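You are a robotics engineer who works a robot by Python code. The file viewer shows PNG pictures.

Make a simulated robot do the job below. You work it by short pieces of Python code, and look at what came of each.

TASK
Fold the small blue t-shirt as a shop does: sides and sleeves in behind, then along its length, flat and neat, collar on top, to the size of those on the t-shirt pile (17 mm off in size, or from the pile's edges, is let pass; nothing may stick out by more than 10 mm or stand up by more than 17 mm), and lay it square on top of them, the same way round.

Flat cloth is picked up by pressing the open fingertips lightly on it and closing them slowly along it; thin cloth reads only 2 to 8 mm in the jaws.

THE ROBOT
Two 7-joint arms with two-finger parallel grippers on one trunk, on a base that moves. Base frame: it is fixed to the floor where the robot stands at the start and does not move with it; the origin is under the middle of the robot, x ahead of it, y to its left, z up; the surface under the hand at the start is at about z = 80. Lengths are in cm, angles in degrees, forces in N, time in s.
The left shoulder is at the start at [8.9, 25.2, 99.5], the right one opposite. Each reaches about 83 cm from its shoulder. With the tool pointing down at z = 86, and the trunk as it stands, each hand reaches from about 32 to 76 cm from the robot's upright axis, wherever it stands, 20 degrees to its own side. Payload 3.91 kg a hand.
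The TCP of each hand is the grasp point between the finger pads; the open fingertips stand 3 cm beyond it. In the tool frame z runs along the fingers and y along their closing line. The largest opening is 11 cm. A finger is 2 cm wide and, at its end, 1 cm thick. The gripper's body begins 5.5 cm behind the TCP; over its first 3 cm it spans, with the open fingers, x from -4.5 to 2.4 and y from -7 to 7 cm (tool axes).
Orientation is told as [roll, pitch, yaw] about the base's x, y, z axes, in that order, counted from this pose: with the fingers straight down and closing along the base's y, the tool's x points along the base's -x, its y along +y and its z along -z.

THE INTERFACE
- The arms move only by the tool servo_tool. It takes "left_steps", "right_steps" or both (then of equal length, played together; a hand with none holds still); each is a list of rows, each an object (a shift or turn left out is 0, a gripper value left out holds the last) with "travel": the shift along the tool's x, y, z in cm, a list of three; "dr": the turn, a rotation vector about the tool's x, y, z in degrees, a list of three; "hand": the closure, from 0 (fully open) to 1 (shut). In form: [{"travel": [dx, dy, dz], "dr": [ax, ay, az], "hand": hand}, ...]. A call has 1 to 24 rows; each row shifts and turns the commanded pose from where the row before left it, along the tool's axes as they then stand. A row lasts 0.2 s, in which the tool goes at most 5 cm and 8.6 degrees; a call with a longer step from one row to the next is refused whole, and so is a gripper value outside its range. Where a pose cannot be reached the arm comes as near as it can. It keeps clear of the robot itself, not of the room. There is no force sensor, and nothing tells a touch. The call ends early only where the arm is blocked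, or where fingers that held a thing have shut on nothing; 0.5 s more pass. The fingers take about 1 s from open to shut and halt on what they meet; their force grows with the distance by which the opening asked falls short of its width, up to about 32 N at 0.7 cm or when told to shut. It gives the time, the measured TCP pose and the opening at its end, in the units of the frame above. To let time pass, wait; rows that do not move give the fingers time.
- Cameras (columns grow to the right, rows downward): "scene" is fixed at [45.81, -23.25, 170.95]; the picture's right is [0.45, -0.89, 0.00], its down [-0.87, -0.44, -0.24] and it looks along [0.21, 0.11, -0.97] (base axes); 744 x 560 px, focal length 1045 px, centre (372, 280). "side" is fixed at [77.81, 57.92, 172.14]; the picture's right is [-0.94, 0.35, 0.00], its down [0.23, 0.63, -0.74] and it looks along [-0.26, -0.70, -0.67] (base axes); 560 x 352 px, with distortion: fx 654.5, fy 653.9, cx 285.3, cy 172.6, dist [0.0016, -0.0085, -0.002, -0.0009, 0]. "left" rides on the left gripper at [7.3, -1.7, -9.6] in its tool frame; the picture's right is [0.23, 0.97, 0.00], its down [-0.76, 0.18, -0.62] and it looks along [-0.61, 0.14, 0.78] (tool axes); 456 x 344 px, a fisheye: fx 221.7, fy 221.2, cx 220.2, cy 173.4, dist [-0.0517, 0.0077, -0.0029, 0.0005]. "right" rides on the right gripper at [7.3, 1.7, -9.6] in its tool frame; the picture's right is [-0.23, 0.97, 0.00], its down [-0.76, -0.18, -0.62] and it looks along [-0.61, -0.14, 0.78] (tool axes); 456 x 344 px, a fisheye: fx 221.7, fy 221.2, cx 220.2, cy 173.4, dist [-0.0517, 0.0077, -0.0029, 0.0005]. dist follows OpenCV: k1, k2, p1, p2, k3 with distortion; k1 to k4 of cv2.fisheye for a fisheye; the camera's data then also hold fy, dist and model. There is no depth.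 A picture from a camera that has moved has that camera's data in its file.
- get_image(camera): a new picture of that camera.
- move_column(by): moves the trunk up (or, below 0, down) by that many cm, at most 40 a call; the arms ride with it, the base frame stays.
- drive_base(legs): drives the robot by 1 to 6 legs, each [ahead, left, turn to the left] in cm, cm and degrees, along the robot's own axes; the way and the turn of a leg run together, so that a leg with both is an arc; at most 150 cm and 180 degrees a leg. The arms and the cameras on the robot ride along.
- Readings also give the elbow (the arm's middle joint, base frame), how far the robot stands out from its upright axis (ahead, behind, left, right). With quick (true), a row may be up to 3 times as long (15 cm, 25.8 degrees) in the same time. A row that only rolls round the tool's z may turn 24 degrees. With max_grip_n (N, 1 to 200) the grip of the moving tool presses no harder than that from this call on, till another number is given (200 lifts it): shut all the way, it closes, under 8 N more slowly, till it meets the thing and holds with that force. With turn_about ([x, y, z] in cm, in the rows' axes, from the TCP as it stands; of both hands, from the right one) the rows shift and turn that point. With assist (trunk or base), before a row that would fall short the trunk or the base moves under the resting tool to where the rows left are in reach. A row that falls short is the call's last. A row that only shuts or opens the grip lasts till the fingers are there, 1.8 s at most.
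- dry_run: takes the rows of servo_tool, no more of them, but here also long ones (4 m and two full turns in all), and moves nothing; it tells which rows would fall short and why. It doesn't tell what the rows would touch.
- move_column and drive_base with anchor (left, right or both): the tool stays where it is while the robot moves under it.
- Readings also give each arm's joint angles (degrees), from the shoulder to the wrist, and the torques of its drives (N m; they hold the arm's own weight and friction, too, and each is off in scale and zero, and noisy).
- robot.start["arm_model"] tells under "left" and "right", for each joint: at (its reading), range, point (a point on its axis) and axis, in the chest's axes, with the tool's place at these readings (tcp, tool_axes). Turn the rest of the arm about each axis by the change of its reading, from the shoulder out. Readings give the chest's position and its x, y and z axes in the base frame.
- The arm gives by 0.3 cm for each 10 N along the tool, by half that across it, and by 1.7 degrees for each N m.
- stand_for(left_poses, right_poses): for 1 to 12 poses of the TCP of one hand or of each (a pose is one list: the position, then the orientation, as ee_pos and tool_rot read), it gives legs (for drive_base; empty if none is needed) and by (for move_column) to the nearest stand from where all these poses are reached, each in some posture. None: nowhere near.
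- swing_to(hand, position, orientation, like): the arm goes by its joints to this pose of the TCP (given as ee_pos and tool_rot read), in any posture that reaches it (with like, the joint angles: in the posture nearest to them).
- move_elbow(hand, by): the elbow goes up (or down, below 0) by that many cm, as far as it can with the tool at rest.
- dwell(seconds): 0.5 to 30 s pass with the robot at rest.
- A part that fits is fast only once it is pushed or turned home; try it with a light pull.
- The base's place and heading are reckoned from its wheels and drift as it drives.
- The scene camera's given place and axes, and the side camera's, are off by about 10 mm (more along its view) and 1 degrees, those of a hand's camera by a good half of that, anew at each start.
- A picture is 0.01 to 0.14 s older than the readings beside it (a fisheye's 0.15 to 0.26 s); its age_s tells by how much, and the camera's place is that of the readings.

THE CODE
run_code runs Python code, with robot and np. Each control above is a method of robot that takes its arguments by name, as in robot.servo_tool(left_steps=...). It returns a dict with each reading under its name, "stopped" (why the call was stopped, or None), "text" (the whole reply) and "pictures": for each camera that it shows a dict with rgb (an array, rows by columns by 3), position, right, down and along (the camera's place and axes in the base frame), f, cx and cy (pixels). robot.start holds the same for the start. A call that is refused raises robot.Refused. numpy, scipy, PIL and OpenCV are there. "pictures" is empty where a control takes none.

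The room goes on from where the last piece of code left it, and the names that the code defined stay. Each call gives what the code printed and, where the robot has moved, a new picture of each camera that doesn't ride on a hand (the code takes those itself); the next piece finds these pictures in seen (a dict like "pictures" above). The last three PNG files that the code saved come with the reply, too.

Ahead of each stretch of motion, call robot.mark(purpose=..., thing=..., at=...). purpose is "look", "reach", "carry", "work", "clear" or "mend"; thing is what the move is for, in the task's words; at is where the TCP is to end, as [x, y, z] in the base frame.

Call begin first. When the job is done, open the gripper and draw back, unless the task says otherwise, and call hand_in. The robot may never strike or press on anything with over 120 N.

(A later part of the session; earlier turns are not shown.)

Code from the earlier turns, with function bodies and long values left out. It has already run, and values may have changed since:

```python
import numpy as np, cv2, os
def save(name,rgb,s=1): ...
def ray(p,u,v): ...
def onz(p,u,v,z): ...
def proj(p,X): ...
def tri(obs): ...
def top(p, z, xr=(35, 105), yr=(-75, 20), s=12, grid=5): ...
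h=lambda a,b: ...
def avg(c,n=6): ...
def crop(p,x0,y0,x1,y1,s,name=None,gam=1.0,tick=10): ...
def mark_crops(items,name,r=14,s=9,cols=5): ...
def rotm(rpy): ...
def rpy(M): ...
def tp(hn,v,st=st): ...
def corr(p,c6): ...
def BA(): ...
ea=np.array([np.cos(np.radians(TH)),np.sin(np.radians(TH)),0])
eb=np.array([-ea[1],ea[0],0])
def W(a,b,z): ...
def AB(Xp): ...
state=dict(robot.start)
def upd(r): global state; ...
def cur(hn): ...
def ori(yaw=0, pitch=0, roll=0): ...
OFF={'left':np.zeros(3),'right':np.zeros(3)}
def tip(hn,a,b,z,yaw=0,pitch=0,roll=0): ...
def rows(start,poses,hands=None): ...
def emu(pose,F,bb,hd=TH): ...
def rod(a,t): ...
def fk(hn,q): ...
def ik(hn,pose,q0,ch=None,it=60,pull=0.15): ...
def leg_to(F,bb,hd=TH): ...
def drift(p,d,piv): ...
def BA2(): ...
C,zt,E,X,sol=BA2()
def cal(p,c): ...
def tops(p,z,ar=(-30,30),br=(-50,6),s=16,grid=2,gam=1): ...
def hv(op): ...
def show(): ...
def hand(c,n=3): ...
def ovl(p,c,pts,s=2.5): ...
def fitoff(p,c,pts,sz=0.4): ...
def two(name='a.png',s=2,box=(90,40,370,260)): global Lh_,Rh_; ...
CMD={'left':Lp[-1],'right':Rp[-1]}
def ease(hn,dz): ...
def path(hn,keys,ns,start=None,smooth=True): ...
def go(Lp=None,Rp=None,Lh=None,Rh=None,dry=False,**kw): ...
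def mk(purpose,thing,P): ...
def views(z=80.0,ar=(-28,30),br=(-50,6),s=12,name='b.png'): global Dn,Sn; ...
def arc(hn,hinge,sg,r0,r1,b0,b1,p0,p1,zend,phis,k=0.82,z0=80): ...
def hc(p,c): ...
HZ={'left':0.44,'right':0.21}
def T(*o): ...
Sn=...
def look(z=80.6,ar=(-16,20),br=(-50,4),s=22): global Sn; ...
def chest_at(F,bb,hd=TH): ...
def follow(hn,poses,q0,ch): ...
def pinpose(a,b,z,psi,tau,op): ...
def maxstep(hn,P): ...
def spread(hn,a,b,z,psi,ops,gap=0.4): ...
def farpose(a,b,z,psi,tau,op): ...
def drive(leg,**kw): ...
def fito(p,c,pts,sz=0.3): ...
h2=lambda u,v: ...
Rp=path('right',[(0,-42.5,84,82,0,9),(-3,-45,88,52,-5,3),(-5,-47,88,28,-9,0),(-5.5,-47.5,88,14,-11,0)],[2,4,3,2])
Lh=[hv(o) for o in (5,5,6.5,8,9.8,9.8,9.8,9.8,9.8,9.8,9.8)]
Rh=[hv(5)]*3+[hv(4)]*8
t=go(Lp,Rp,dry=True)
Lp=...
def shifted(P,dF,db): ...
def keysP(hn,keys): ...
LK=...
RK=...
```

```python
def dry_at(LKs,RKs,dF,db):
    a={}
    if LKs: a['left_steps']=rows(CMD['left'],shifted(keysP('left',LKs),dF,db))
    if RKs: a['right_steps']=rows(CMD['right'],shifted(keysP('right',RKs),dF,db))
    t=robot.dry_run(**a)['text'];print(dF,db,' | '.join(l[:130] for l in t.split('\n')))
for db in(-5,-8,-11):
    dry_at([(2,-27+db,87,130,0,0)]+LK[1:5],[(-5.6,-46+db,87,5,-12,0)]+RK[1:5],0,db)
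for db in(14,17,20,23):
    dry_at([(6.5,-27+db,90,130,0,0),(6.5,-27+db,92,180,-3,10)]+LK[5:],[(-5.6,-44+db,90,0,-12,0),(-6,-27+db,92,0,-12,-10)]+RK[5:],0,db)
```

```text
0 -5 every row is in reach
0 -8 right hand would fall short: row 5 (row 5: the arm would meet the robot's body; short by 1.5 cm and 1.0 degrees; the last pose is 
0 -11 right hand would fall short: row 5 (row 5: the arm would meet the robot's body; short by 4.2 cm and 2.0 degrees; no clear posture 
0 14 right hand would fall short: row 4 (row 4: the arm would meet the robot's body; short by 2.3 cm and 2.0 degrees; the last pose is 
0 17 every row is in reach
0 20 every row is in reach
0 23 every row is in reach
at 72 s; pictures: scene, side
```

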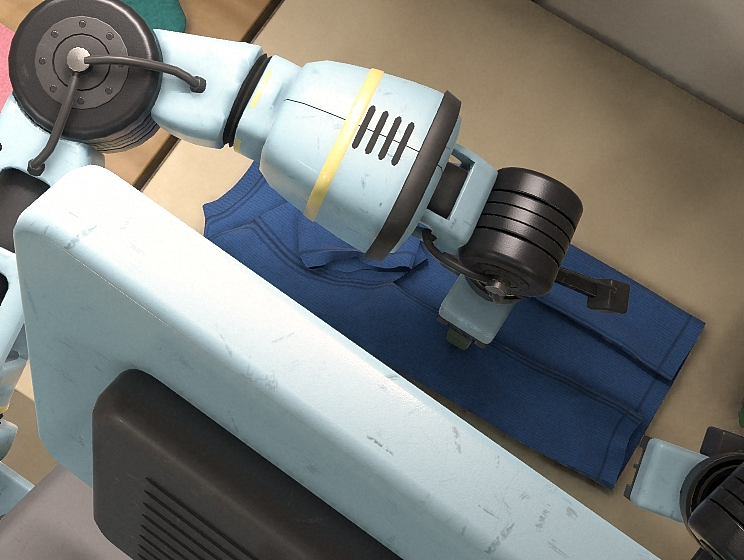

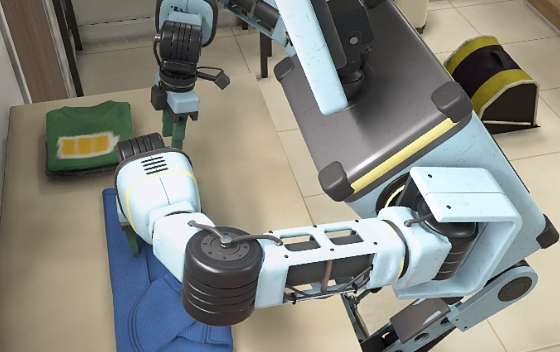

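```python
Lp=path('left',[(0.5,-27.3,83.5,96,0,0),(7.2,-31,86.5,140,-2,0),(6.8,-36.5,85,180,-3,0)],[2,6,6])
Rp=path('right',[(-5.7,-46.5,88,10,-12,0),(-6.2,-41,87,2,-12,0),(-5.6,-36.5,85,0,-12,0)],[2,6,6])
Lh=[None,None]+[hv(o) for o in(6.5,5.5,4.7,4)]+[None]*8
print(maxstep('left',Lp),maxstep('right',Rp))
t=go(Lp,Rp,dry=True)
if 'every row' in t and maxstep('left',Lp)[1]<8.6:
    mk('reach','hem of the blue t-shirt',Lp)
    go(Lp,Rp,Lh,None)
    robot.mark(purpose='reach',thing='hem of the blue t-shirt',at=[float(v) for v in tip('left',6.8,-42,85)[0]])
    drive([0,-5.5,0]);look(80.6,(-12,18))
```

```text
(np.float64(1.82), np.float64(8.42)) (np.float64(1.06), np.float64(2.23))
every row is in reach
left tip [  6.83 -36.56  85.12] yaw,pitch,roll [180.1  -3.1  -0.1] open 4.03 q [142.8, -8.9, -104.6, 56.5, -63.8, 86.9, 62.3] tq [19.51, 4.23, 4.74, -3.15, 0.15, 0.01, -0.03]
right tip [ -5.65 -36.52  84.96] yaw,pitch,roll [  0.3 -12.2  -0.1] open 4.0 q [146.6, 29.9, -98.1, 125.3, 93.9, -82.7, 94.2] tq [13.66, 0.51, 6.93, -1.89, -0.23, 0.08, 0.06]
t 74.9 stopped None chest [28.95, -20.13, 100.84]
None [ 21.77 -18.94  -6.8 ] [ 21.43 -24.76  -6.5 ]
left tip [  6.88 -42.05  85.12] yaw,pitch,roll [179.8  -3.    0. ] open 4.03 q [136.9, -7.9, -93.3, 56.6, -75.6, 93.2, 64.5] tq [19.55, 2.05, 6.15, -2.36, 0.16, -0.02, 0.01]
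right tip [ -5.59 -41.93  84.96] yaw,pitch,roll [  0.3 -12.2  -0.1] open 4.0 q [146.9, 29.9, -98.0, 125.2, 94.2, -82.7, 94.1] tq [14.2, 0.15, 7.12, -2.11, -0.17, -0.01, 0.05]
t 77.3 stopped None chest [28.36, -25.54, 100.68]
at 77 s; pictures: scene, side, c.png, b.png
```

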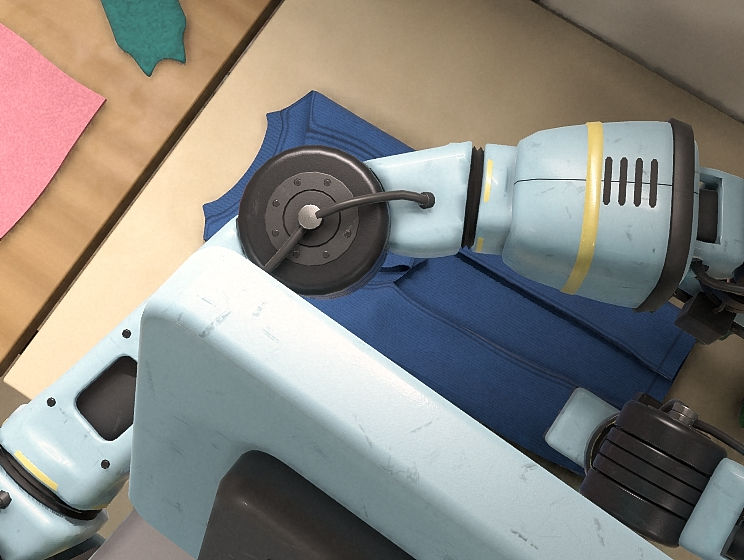

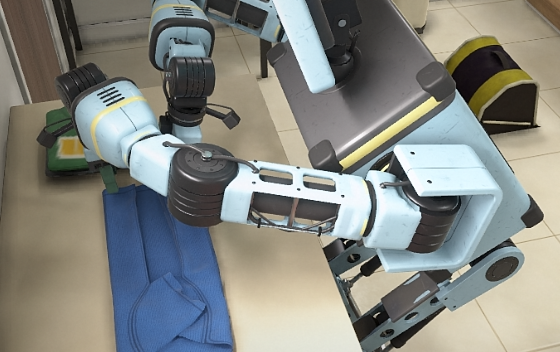

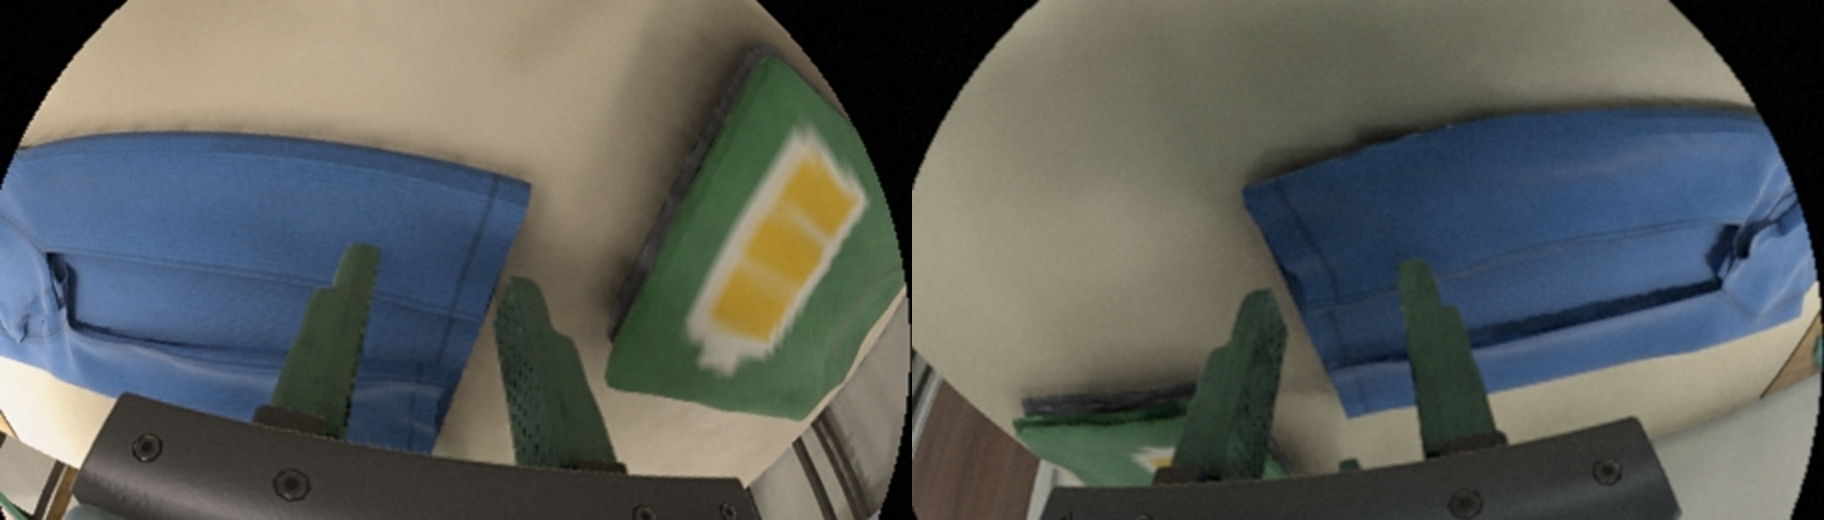

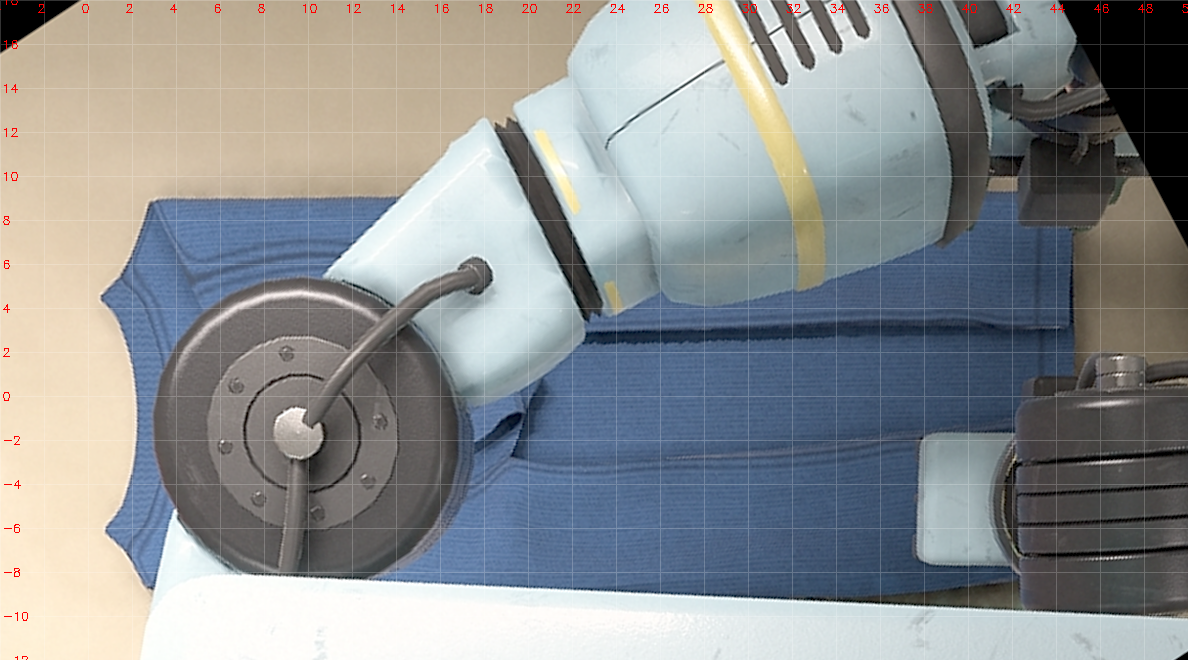

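```python
hf,hn_=W(9.4,-44.7,80.4),W(-8.1,-44.75,80.4)
dl=fito(Lh_,'left',[(hf,h2(531,184)),(X['pr1'],h2(783,243)),(X['pr2'],h2(749,300)),(X['pr3'],h2(815,193))])
dr=fito(Rh_,'right',[(hn_,h2(1243,188)),(hf,h2(1348,417))])
if max(np.abs(dl[:3]).max(),np.abs(dr[:3]).max())<0.9:
    for hn,d in(('left',dl),('right',dr)): OFF[hn]=OFF[hn]-(d[0]*ea+d[1]*eb);HZ[hn]+=d[2]
    Lp=path('left',[(6.8,-42.2,81.3,180,-1,0),(6.8,-42.2,79.9,180,0,0)],[3,3]);Rp=path('right',[(-5.5,-42.0,81.3,0,-7,0),(-5.5,-42.0,80.0,0,-6,0)],[3,3])
    t=go(Lp,Rp,dry=True)
    if 'every row' in t:
        mk('reach','hem of the blue t-shirt',Lp);go(Lp,Rp);two(s=2.6)
```

```text
left true-assumed (a,b,z), rot [ 0.1   0.5   0.3  -0.01  0.08 -0.07] res [-0.6  0.5 -0.3  0.6  0.4 -0.8  0.8 -0.3  0.2  0.8  1.  -0.   0.3 -0.2]
right true-assumed (a,b,z), rot [ 0.15  0.31 -0.11  0.03 -0.02  0.04] res [ 0.2  0.  -0.3 -0.1  0.3  0.5 -0.4  0.1 -0.1  0.1]
every row is in reach
left tip [  6.79 -42.21  80.13] yaw,pitch,roll [180.3   0.1   0. ] open 4.03 q [133.2, -7.4, -96.6, 61.4, -80.2, 86.9, 68.5] tq [16.25, 1.87, 4.16, -1.37, 0.15, 0.08, 0.04]
right tip [ -5.51 -41.99  80.27] yaw,pitch,roll [-0.2 -6.2  0. ] open 4.0 q [140.7, 30.2, -100.7, 122.7, 92.8, -80.7, 91.7] tq [12.41, -1.14, 5.71, -0.98, 0.17, 0.2, 0.08]
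t 78.9 stopped None chest [28.31, -25.54, 100.7]
at 79 s; pictures: scene, side, a.png
```

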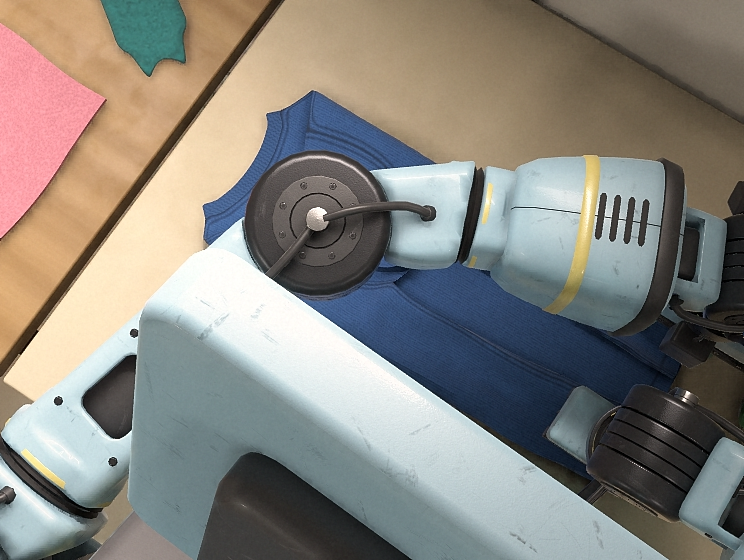

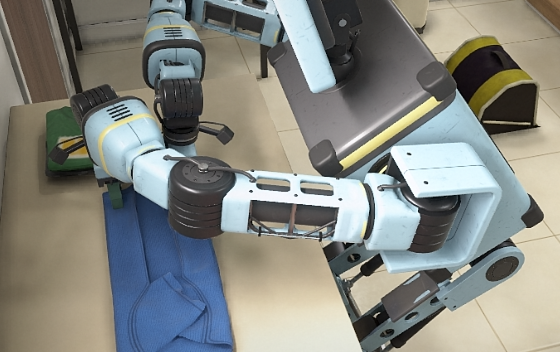

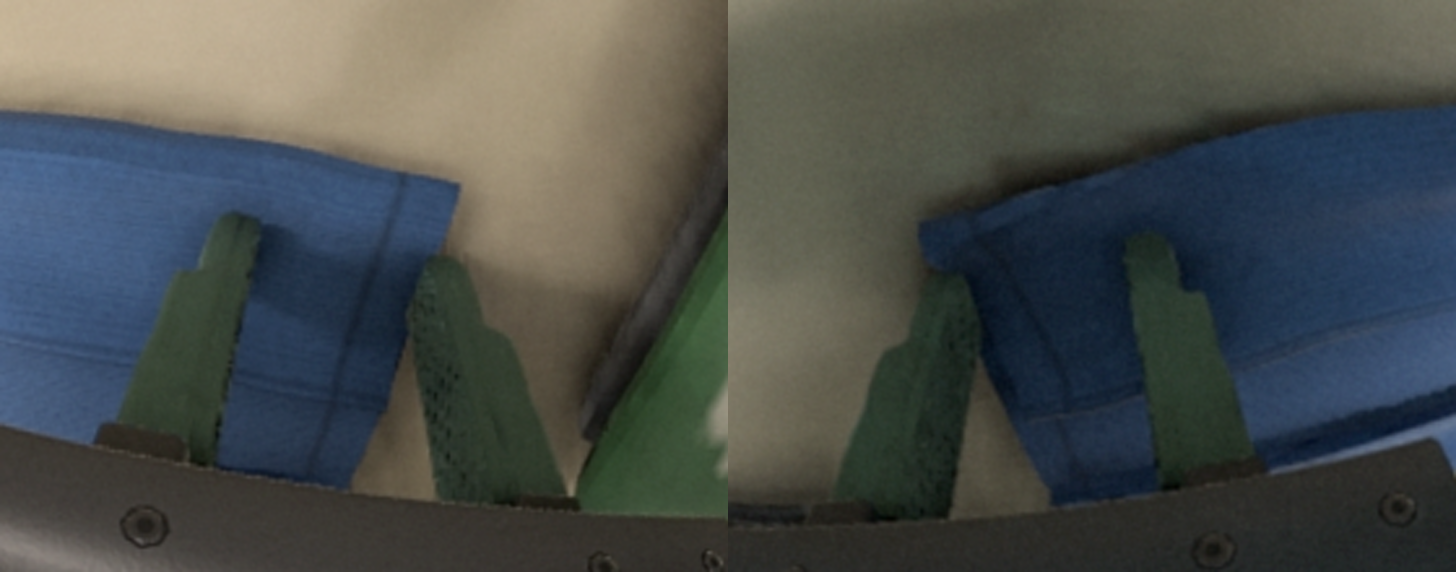

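```python
ops=[4.0,3.5,3.0,2.5,2.0,1.5,1.0,0.5,0,0,0]
sh=[0.2,0.45,0.7,0.95,1.2,1.45,1.6,1.6,1.6,1.6,1.6]
Lp=[tip('left',6.8,-42.2+s,79.9,180,0,0) for s in sh];Rp=[tip('right',-5.5,-42.0+s,80.0,0,-6,0) for s in sh]
hs=[hv(o) for o in ops]
mk('work','pinch the hem of the blue t-shirt',Lp)
go(Lp,Rp,hs,hs);two('a.png',s=2.6)
if min(state['left_opening'],state['right_opening'])>0.6:
    Lp=path('left',[(6.75,-39.5,84,180,-1,3),(6.7,-35.7,89.3,180,-3,10)],[3,4]);Rp=path('right',[(-5.55,-39.3,84,0,-8,-3),(-5.6,-35.6,89.3,0,-11,-10)],[3,4])
    t=go(Lp,Rp,dry=True)
    if 'every row' in t:
        mk('work','fold the blue t-shirt along its length',Lp);go(Lp,Rp);look(80.6,(-12,18))
```

```text
left tip [  6.78 -40.67  80.22] yaw,pitch,roll [180.    0.2   0.1] open 0.78 q [133.3, -4.4, -96.6, 65.2, -80.5, 86.5, 69.0] tq [16.59, 1.96, 4.58, -2.28, -0.2, 0.02, -0.06]
right tip [ -5.44 -40.41  80.29] yaw,pitch,roll [-0.1 -6.2  0.1] open 0.7 q [141.0, 27.2, -101.0, 120.9, 93.3, -79.9, 92.7] tq [12.63, -0.42, 5.82, -0.71, 0.17, 0.28, 0.09]
t 86.4 stopped None chest [28.29, -25.53, 100.77]
every row is in reach
left tip [  6.67 -35.71  89.31] yaw,pitch,roll [179.8  -3.2   9.9] open 0.74 q [138.0, 9.0, -87.5, 74.2, -72.9, 89.5, 66.7] tq [20.98, 0.69, 7.21, -2.59, 0.31, -0.08, 0.04]
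right tip [ -5.62 -35.59  89.36] yaw,pitch,roll [  0.2 -10.8  -9.9] open 0.7 q [151.9, 12.5, -95.4, 110.1, 104.2, -92.9, 95.8] tq [14.0, 2.23, 7.21, -2.58, -0.18, -0.11, 0.09]
t 88.3 stopped None chest [28.41, -25.58, 100.66]
at 88 s; pictures: scene, side, a.png, c.png, b.png
```

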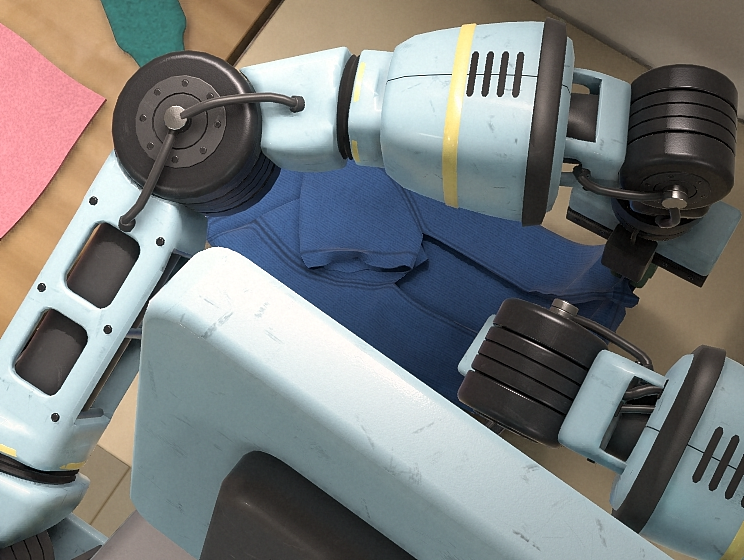

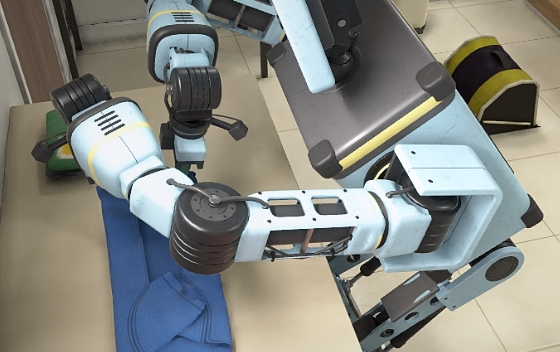

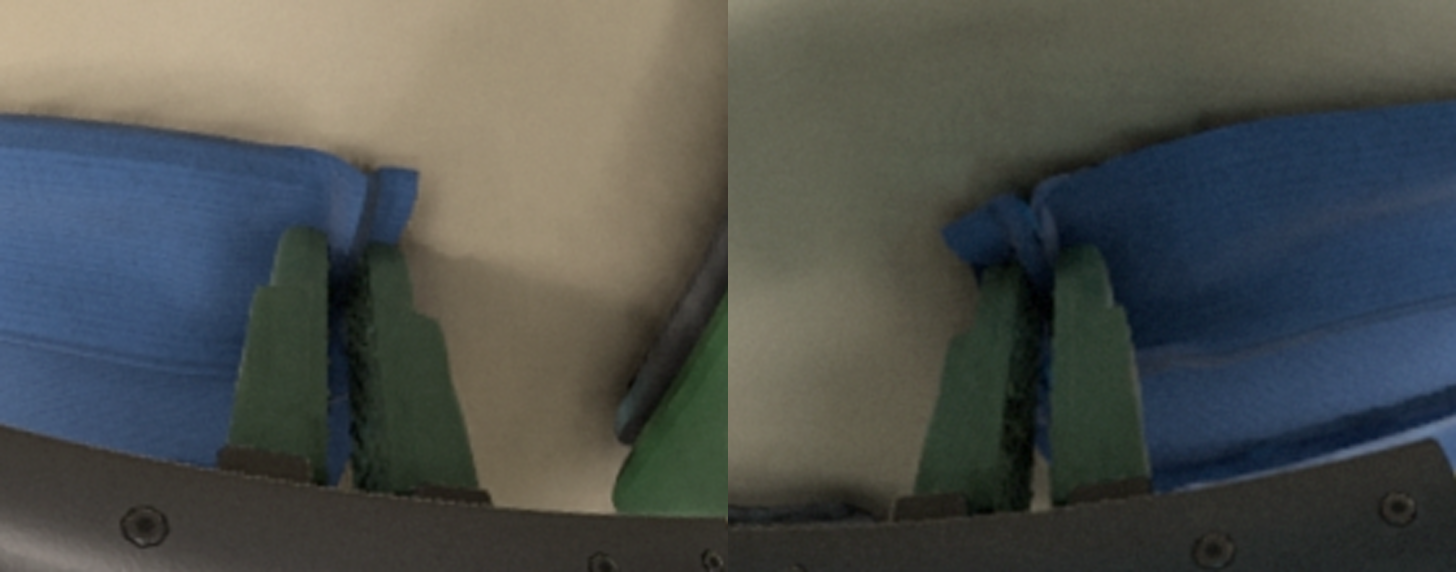

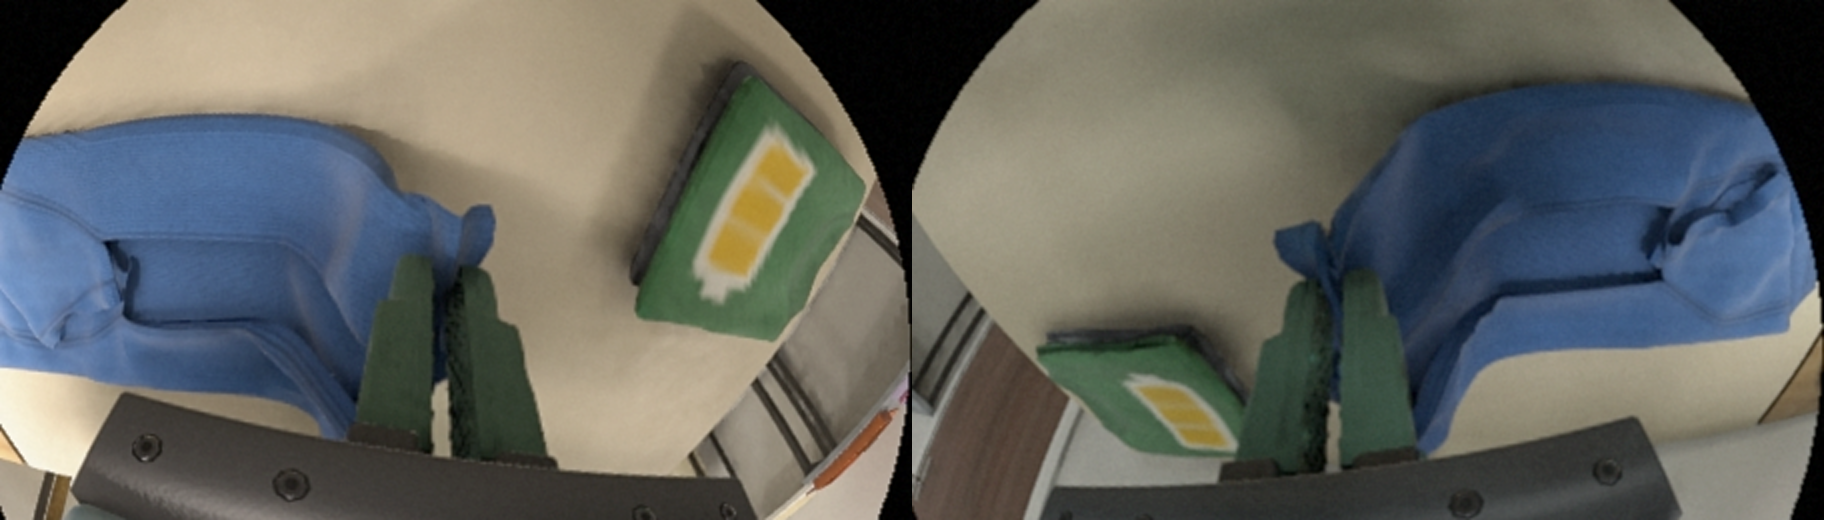

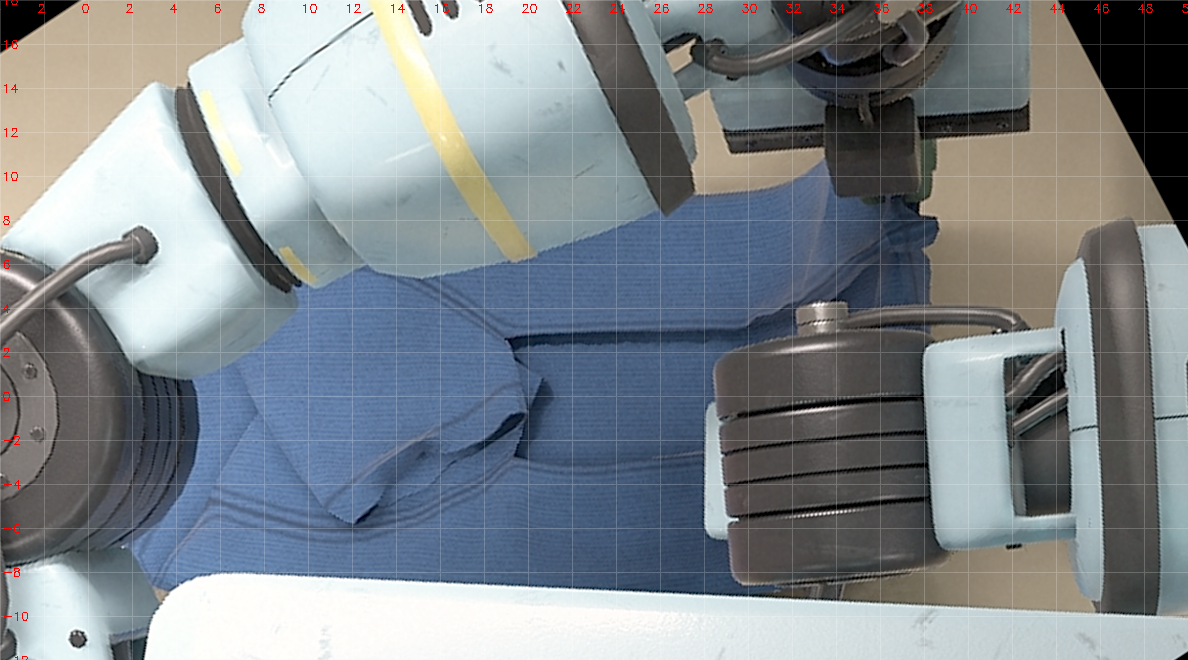

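```python
robot.mark(purpose='work',thing='fold the blue t-shirt along its length',at=[float(v) for v in tip('left',6.2,-13.2,89.3,180)[0]])
drive([-0.5,22.5,0]);look(80.6,(-12,18))
```

```text
stopped in leg 1: the robot was blocked (the scanner: something stands in the base's way); the commanded pose is now the measured one [ 21.43 -24.78  -6.5 ] [22.75 -7.5  -6.8 ]
left tip [  6.41 -18.38  89.28] yaw,pitch,roll [179.8  -2.9  10.1] open 0.74 q [137.9, 9.1, -87.5, 74.4, -73.1, 89.2, 66.7] tq [20.21, 1.42, 7.37, -2.05, 0.21, -0.16, 0.02]
right tip [ -5.9  -18.29  89.33] yaw,pitch,roll [  0.3 -10.8  -9.9] open 0.7 q [151.9, 12.6, -95.5, 110.1, 104.1, -92.8, 95.8] tq [14.36, 1.9, 7.21, -2.84, -0.09, -0.18, 0.08]
t 94.7 stopped stopped in leg 1: the robot was blocked (the scanner: something stands in the base's way); the commanded pose is now the measured one chest [30.05, -8.35, 100.64]
at 95 s; pictures: scene, side, c.png, b.png
```

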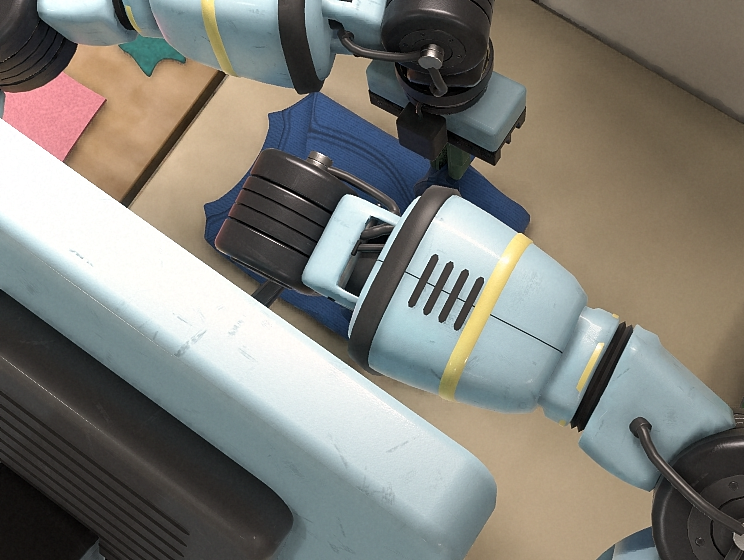

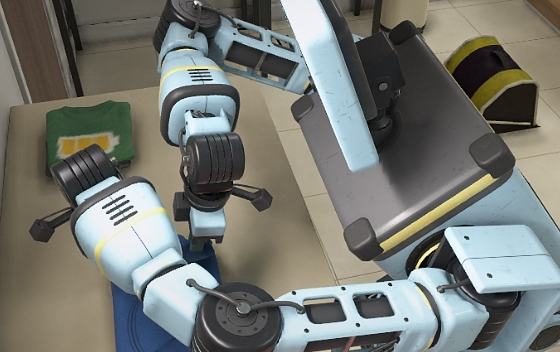

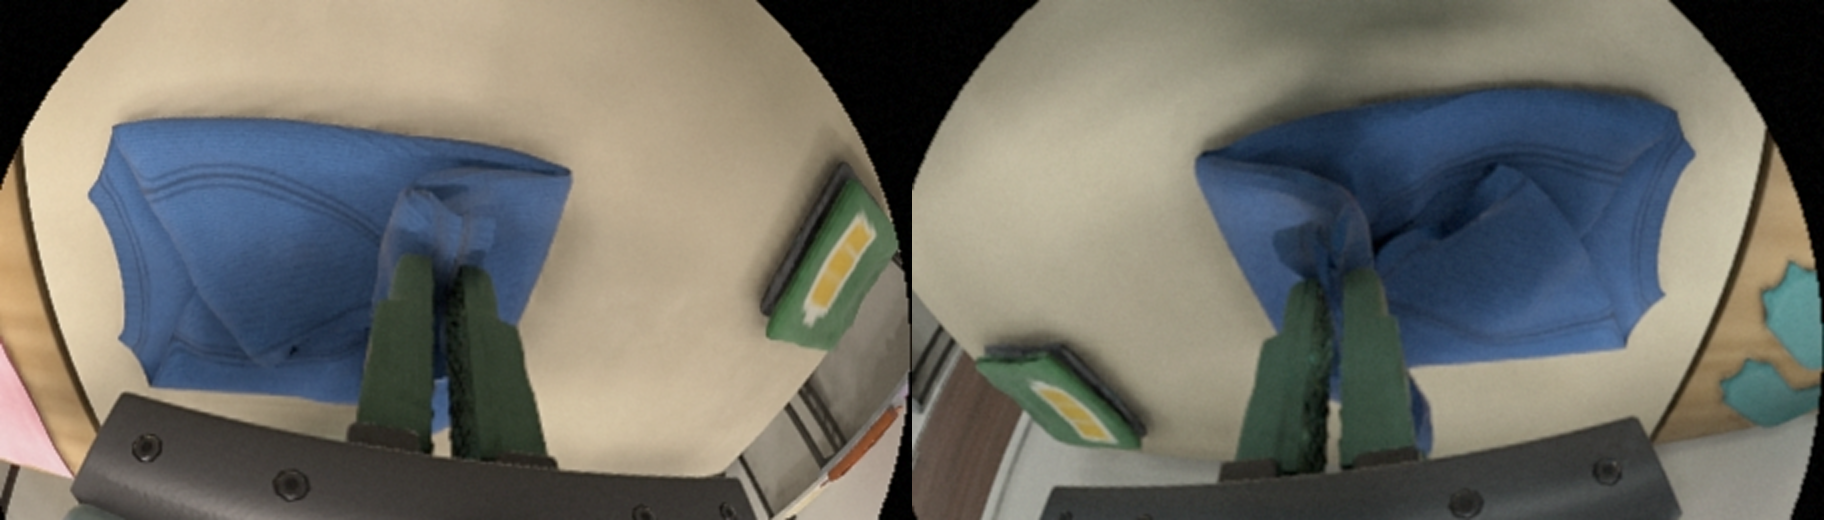

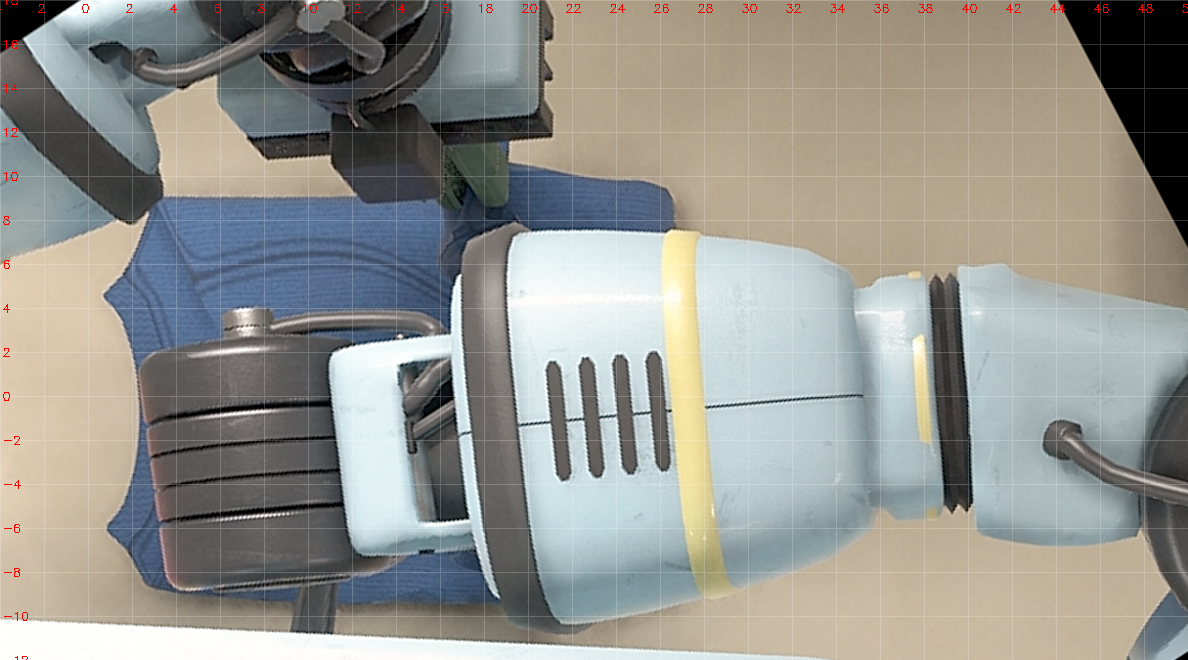

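```python
print(AB(np.r_[state['robot x, y, heading'][:2],0]))
for rl,pt in((25,-11),(12,-6),(0,-3),(0,0)):
    dry_at([(6.2,-13,87.8,180,-3,rl*.8),(6.1,-7.6,83.6,180,-3,rl),(6.1,-2.5,82,180,-3,-10),(6.1,-4,80,180,0,0)],[(-6.1,-13,87.8,0,pt,-rl*.8),(-6.3,-7.6,83.6,0,pt,-rl),(-6.3,-2.5,82,0,pt,10),(-6.3,-4,80,0,pt,0)],0,0)
```

```text
[-49.23 -15.37   0.  ]
0 0 right hand would fall short: row 2, 3 (row 2: the arm would meet the robot's body; short by 2.4 cm and 2.0 degrees; another postur
0 0 every row is in reach
0 0 every row is in reach
0 0 every row is in reach
at 95 s; pictures: scene, side
```

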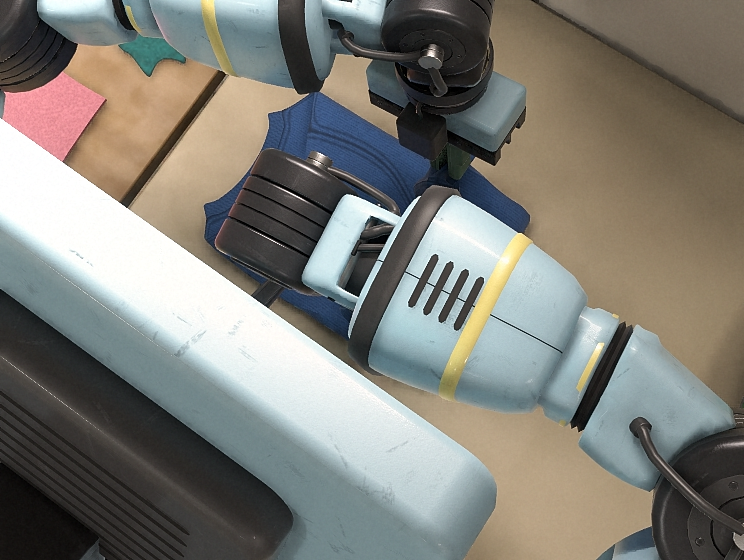

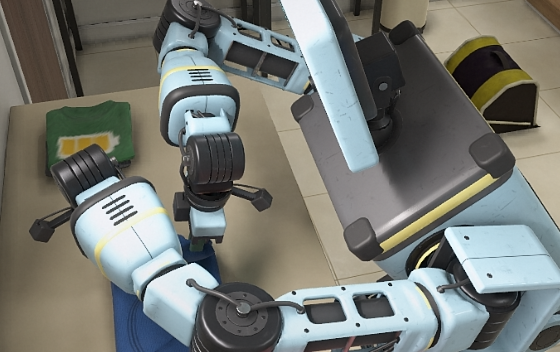

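```python
cf,cn_=onz(Sn,267.5,113,79.86),onz(Sn,203,205,79.86);sf,sn_=onz(Sn,316,92,80.4),onz(Sn,205,238,80.4)
print(AB(cf),AB(cn_),AB(sf),AB(sn_))
dl=fito(Lh_,'left',[(cf,h2(88,195)),(cn_,h2(119,338)),(sf,h2(113,127)),(sn_,h2(152,386)),(X['pr1'],h2(841,265))])
dr=fito(Rh_,'right',[(cn_,h2(1695,153)),(cf,h2(1665,294)),(sn_,h2(1676,111)),(sf,h2(1626,347)),(X['pr1'],h2(1071,412))])
if max(np.abs(dl[:3]).max(),np.abs(dr[:3]).max())<1.2:
    for hn,d in(('left',dl),('right',dr)): OFF[hn]=OFF[hn]-(d[0]*ea+d[1]*eb);HZ[hn]+=d[2]
    Lp=path('left',[(6.2,-12.8,87.6,180,-3,14),(6.1,-8.6,84.0,180,-3,16)],[4,5]);Rp=path('right',[(-6.1,-12.8,87.6,0,-8,-13),(-6.2,-8.6,84.0,0,-6,-14)],[4,5])
    t=go(Lp,Rp,dry=True)
    if 'every row' in t:
        mk('work','fold the blue t-shirt along its length',Lp);go(Lp,Rp);look(80.8,(-12,14),(-32,4),30)
```

```text
[ 4.84 -0.41 79.86] [-5.94 -0.57 79.86] [ 8.93 -3.19 80.4 ] [-8.52 -2.69 80.4 ]
left true-assumed (a,b,z), rot [ 0.23 -0.05 -0.71  0.25  0.1   0.17] res [-0.7  1.5 -0.2  2.3  2.1  0.3 -1.4 -4.5  0.6 -0.4  0.4 -0.1 -2.4  0.8
  0.3  0.6]
right true-assumed (a,b,z), rot [ 0.21 -0.18 -0.02  0.15  0.11  0.18] res [ 1.2  0.1  0.6  1.4 -0.3 -0.6 -1.9 -1.1  0.8 -0.3  0.4 -0.3 -0.1  0.5
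  0.4  0.6]
every row is in reach
left tip [ 6.09 -8.61 84.03] yaw,pitch,roll [180.1  -3.1  16. ] open 0.7 q [130.6, 29.1, -86.9, 91.7, -75.8, 82.3, 63.1] tq [19.2, 0.03, 7.56, -1.37, 0.19, -0.14, 0.08]
right tip [-6.21 -8.6  84.  ] yaw,pitch,roll [  0.1  -6.3 -14.1] open 0.67 q [145.7, -7.7, -99.0, 90.0, 104.9, -93.6, 95.2] tq [15.05, 3.87, 7.58, -2.06, -0.05, -0.15, 0.09]
t 97.0 stopped None chest [30.03, -8.34, 100.69]
at 99 s; pictures: scene, side, c.png, b.png
```

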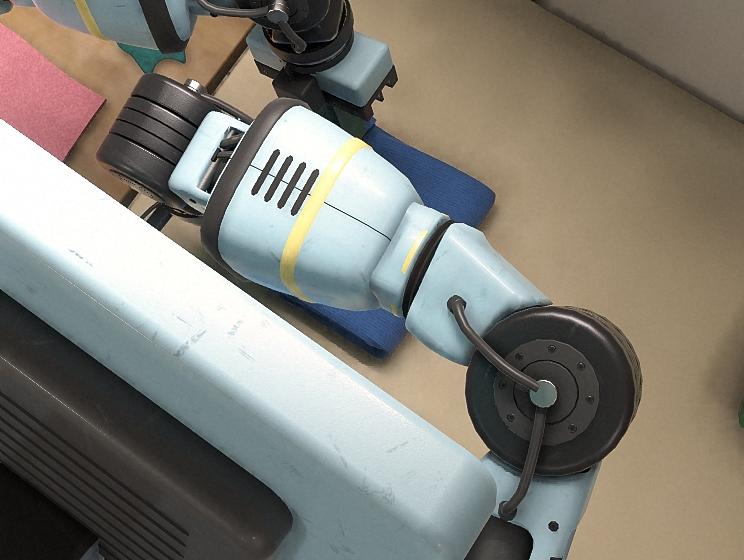

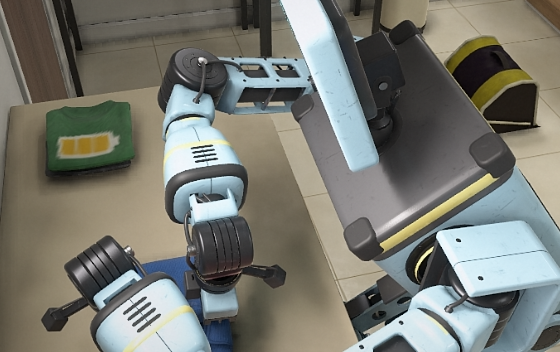

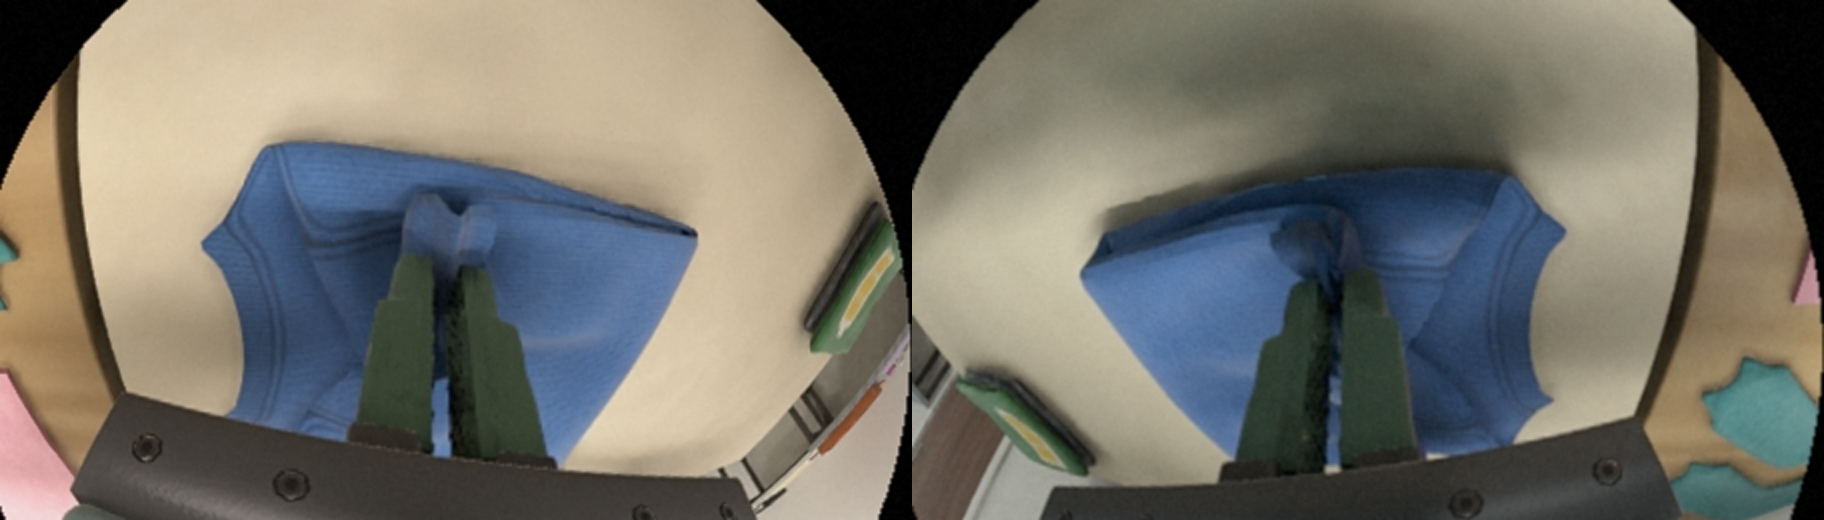

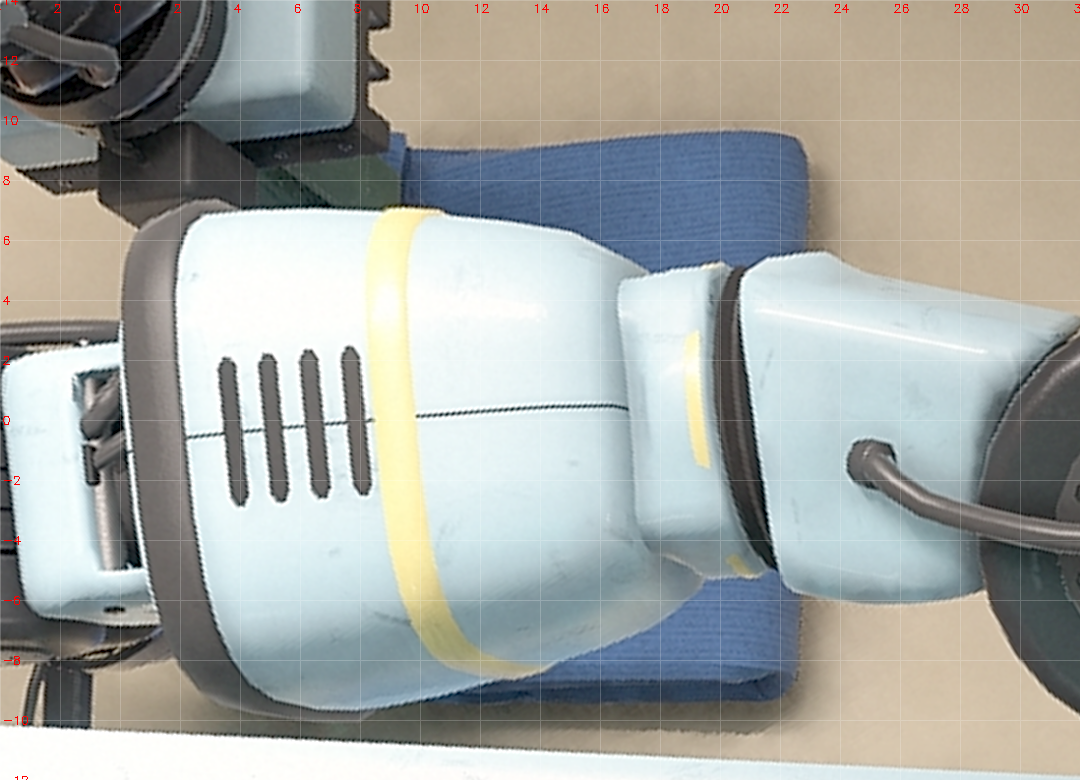

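```python
def tposeL(a,b,z,tl,op,pt=-3): r=op/2+.5;return (a,b+r*np.cos(np.radians(tl)),z+r*np.sin(np.radians(tl)),180,pt,-tl)
def tposeR(a,b,z,tl,op,pt=-5): r=op/2+.5;return (a,b+r*np.cos(np.radians(tl)),z+r*np.sin(np.radians(tl)),0,pt,tl)
Lp=path('left',[tposeL(6.1,-10.4,84.0,-6,2.8),tposeL(6.1,-11.8,83.2,7,5.5),tposeL(6.1,-11.6,82.0,12,5.5)],[3,3,2])
Rp=path('right',[tposeR(-6.2,-10.4,84.0,-5,2.8),tposeR(-6.2,-11.8,83.2,7,5.5),tposeR(-6.2,-11.6,82.0,12,5.5)],[3,3,2])
hs=[hv(o) for o in (1.4,2.2,3.0,4.0,4.9,5.5,5.5,5.5)]
t=go(Lp+[tip('left',*tposeL(6.1,-3.3,81.2,12,5.5))],Rp+[tip('right',*tposeR(-6.2,-3.3,81.2,12,5.5))],dry=True)
if 'every row' in t:
    mk('work','smooth the hem of the blue t-shirt',Lp);go(Lp,Rp,hs,hs);look(80.8,(-12,14),(-32,4),30)
```

```text
every row is in reach
left tip [ 6.08 -8.44 82.74] yaw,pitch,roll [180.1  -3.1 -12. ] open 5.51 q [136.5, 12.9, -97.1, 81.3, -80.9, 99.2, 67.2] tq [19.41, 0.25, 6.75, -2.03, 0.15, 0.23, -0.05]
right tip [-6.17 -8.38 82.62] yaw,pitch,roll [-0. -5. 12.] open 5.48 q [138.6, 9.6, -94.7, 107.4, 94.7, -72.7, 97.4] tq [15.2, 1.69, 8.41, -1.69, 0.03, 0.23, 0.02]
t 101.4 stopped None chest [29.99, -8.34, 100.79]
at 101 s; pictures: scene, side, c.png, b.png
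```

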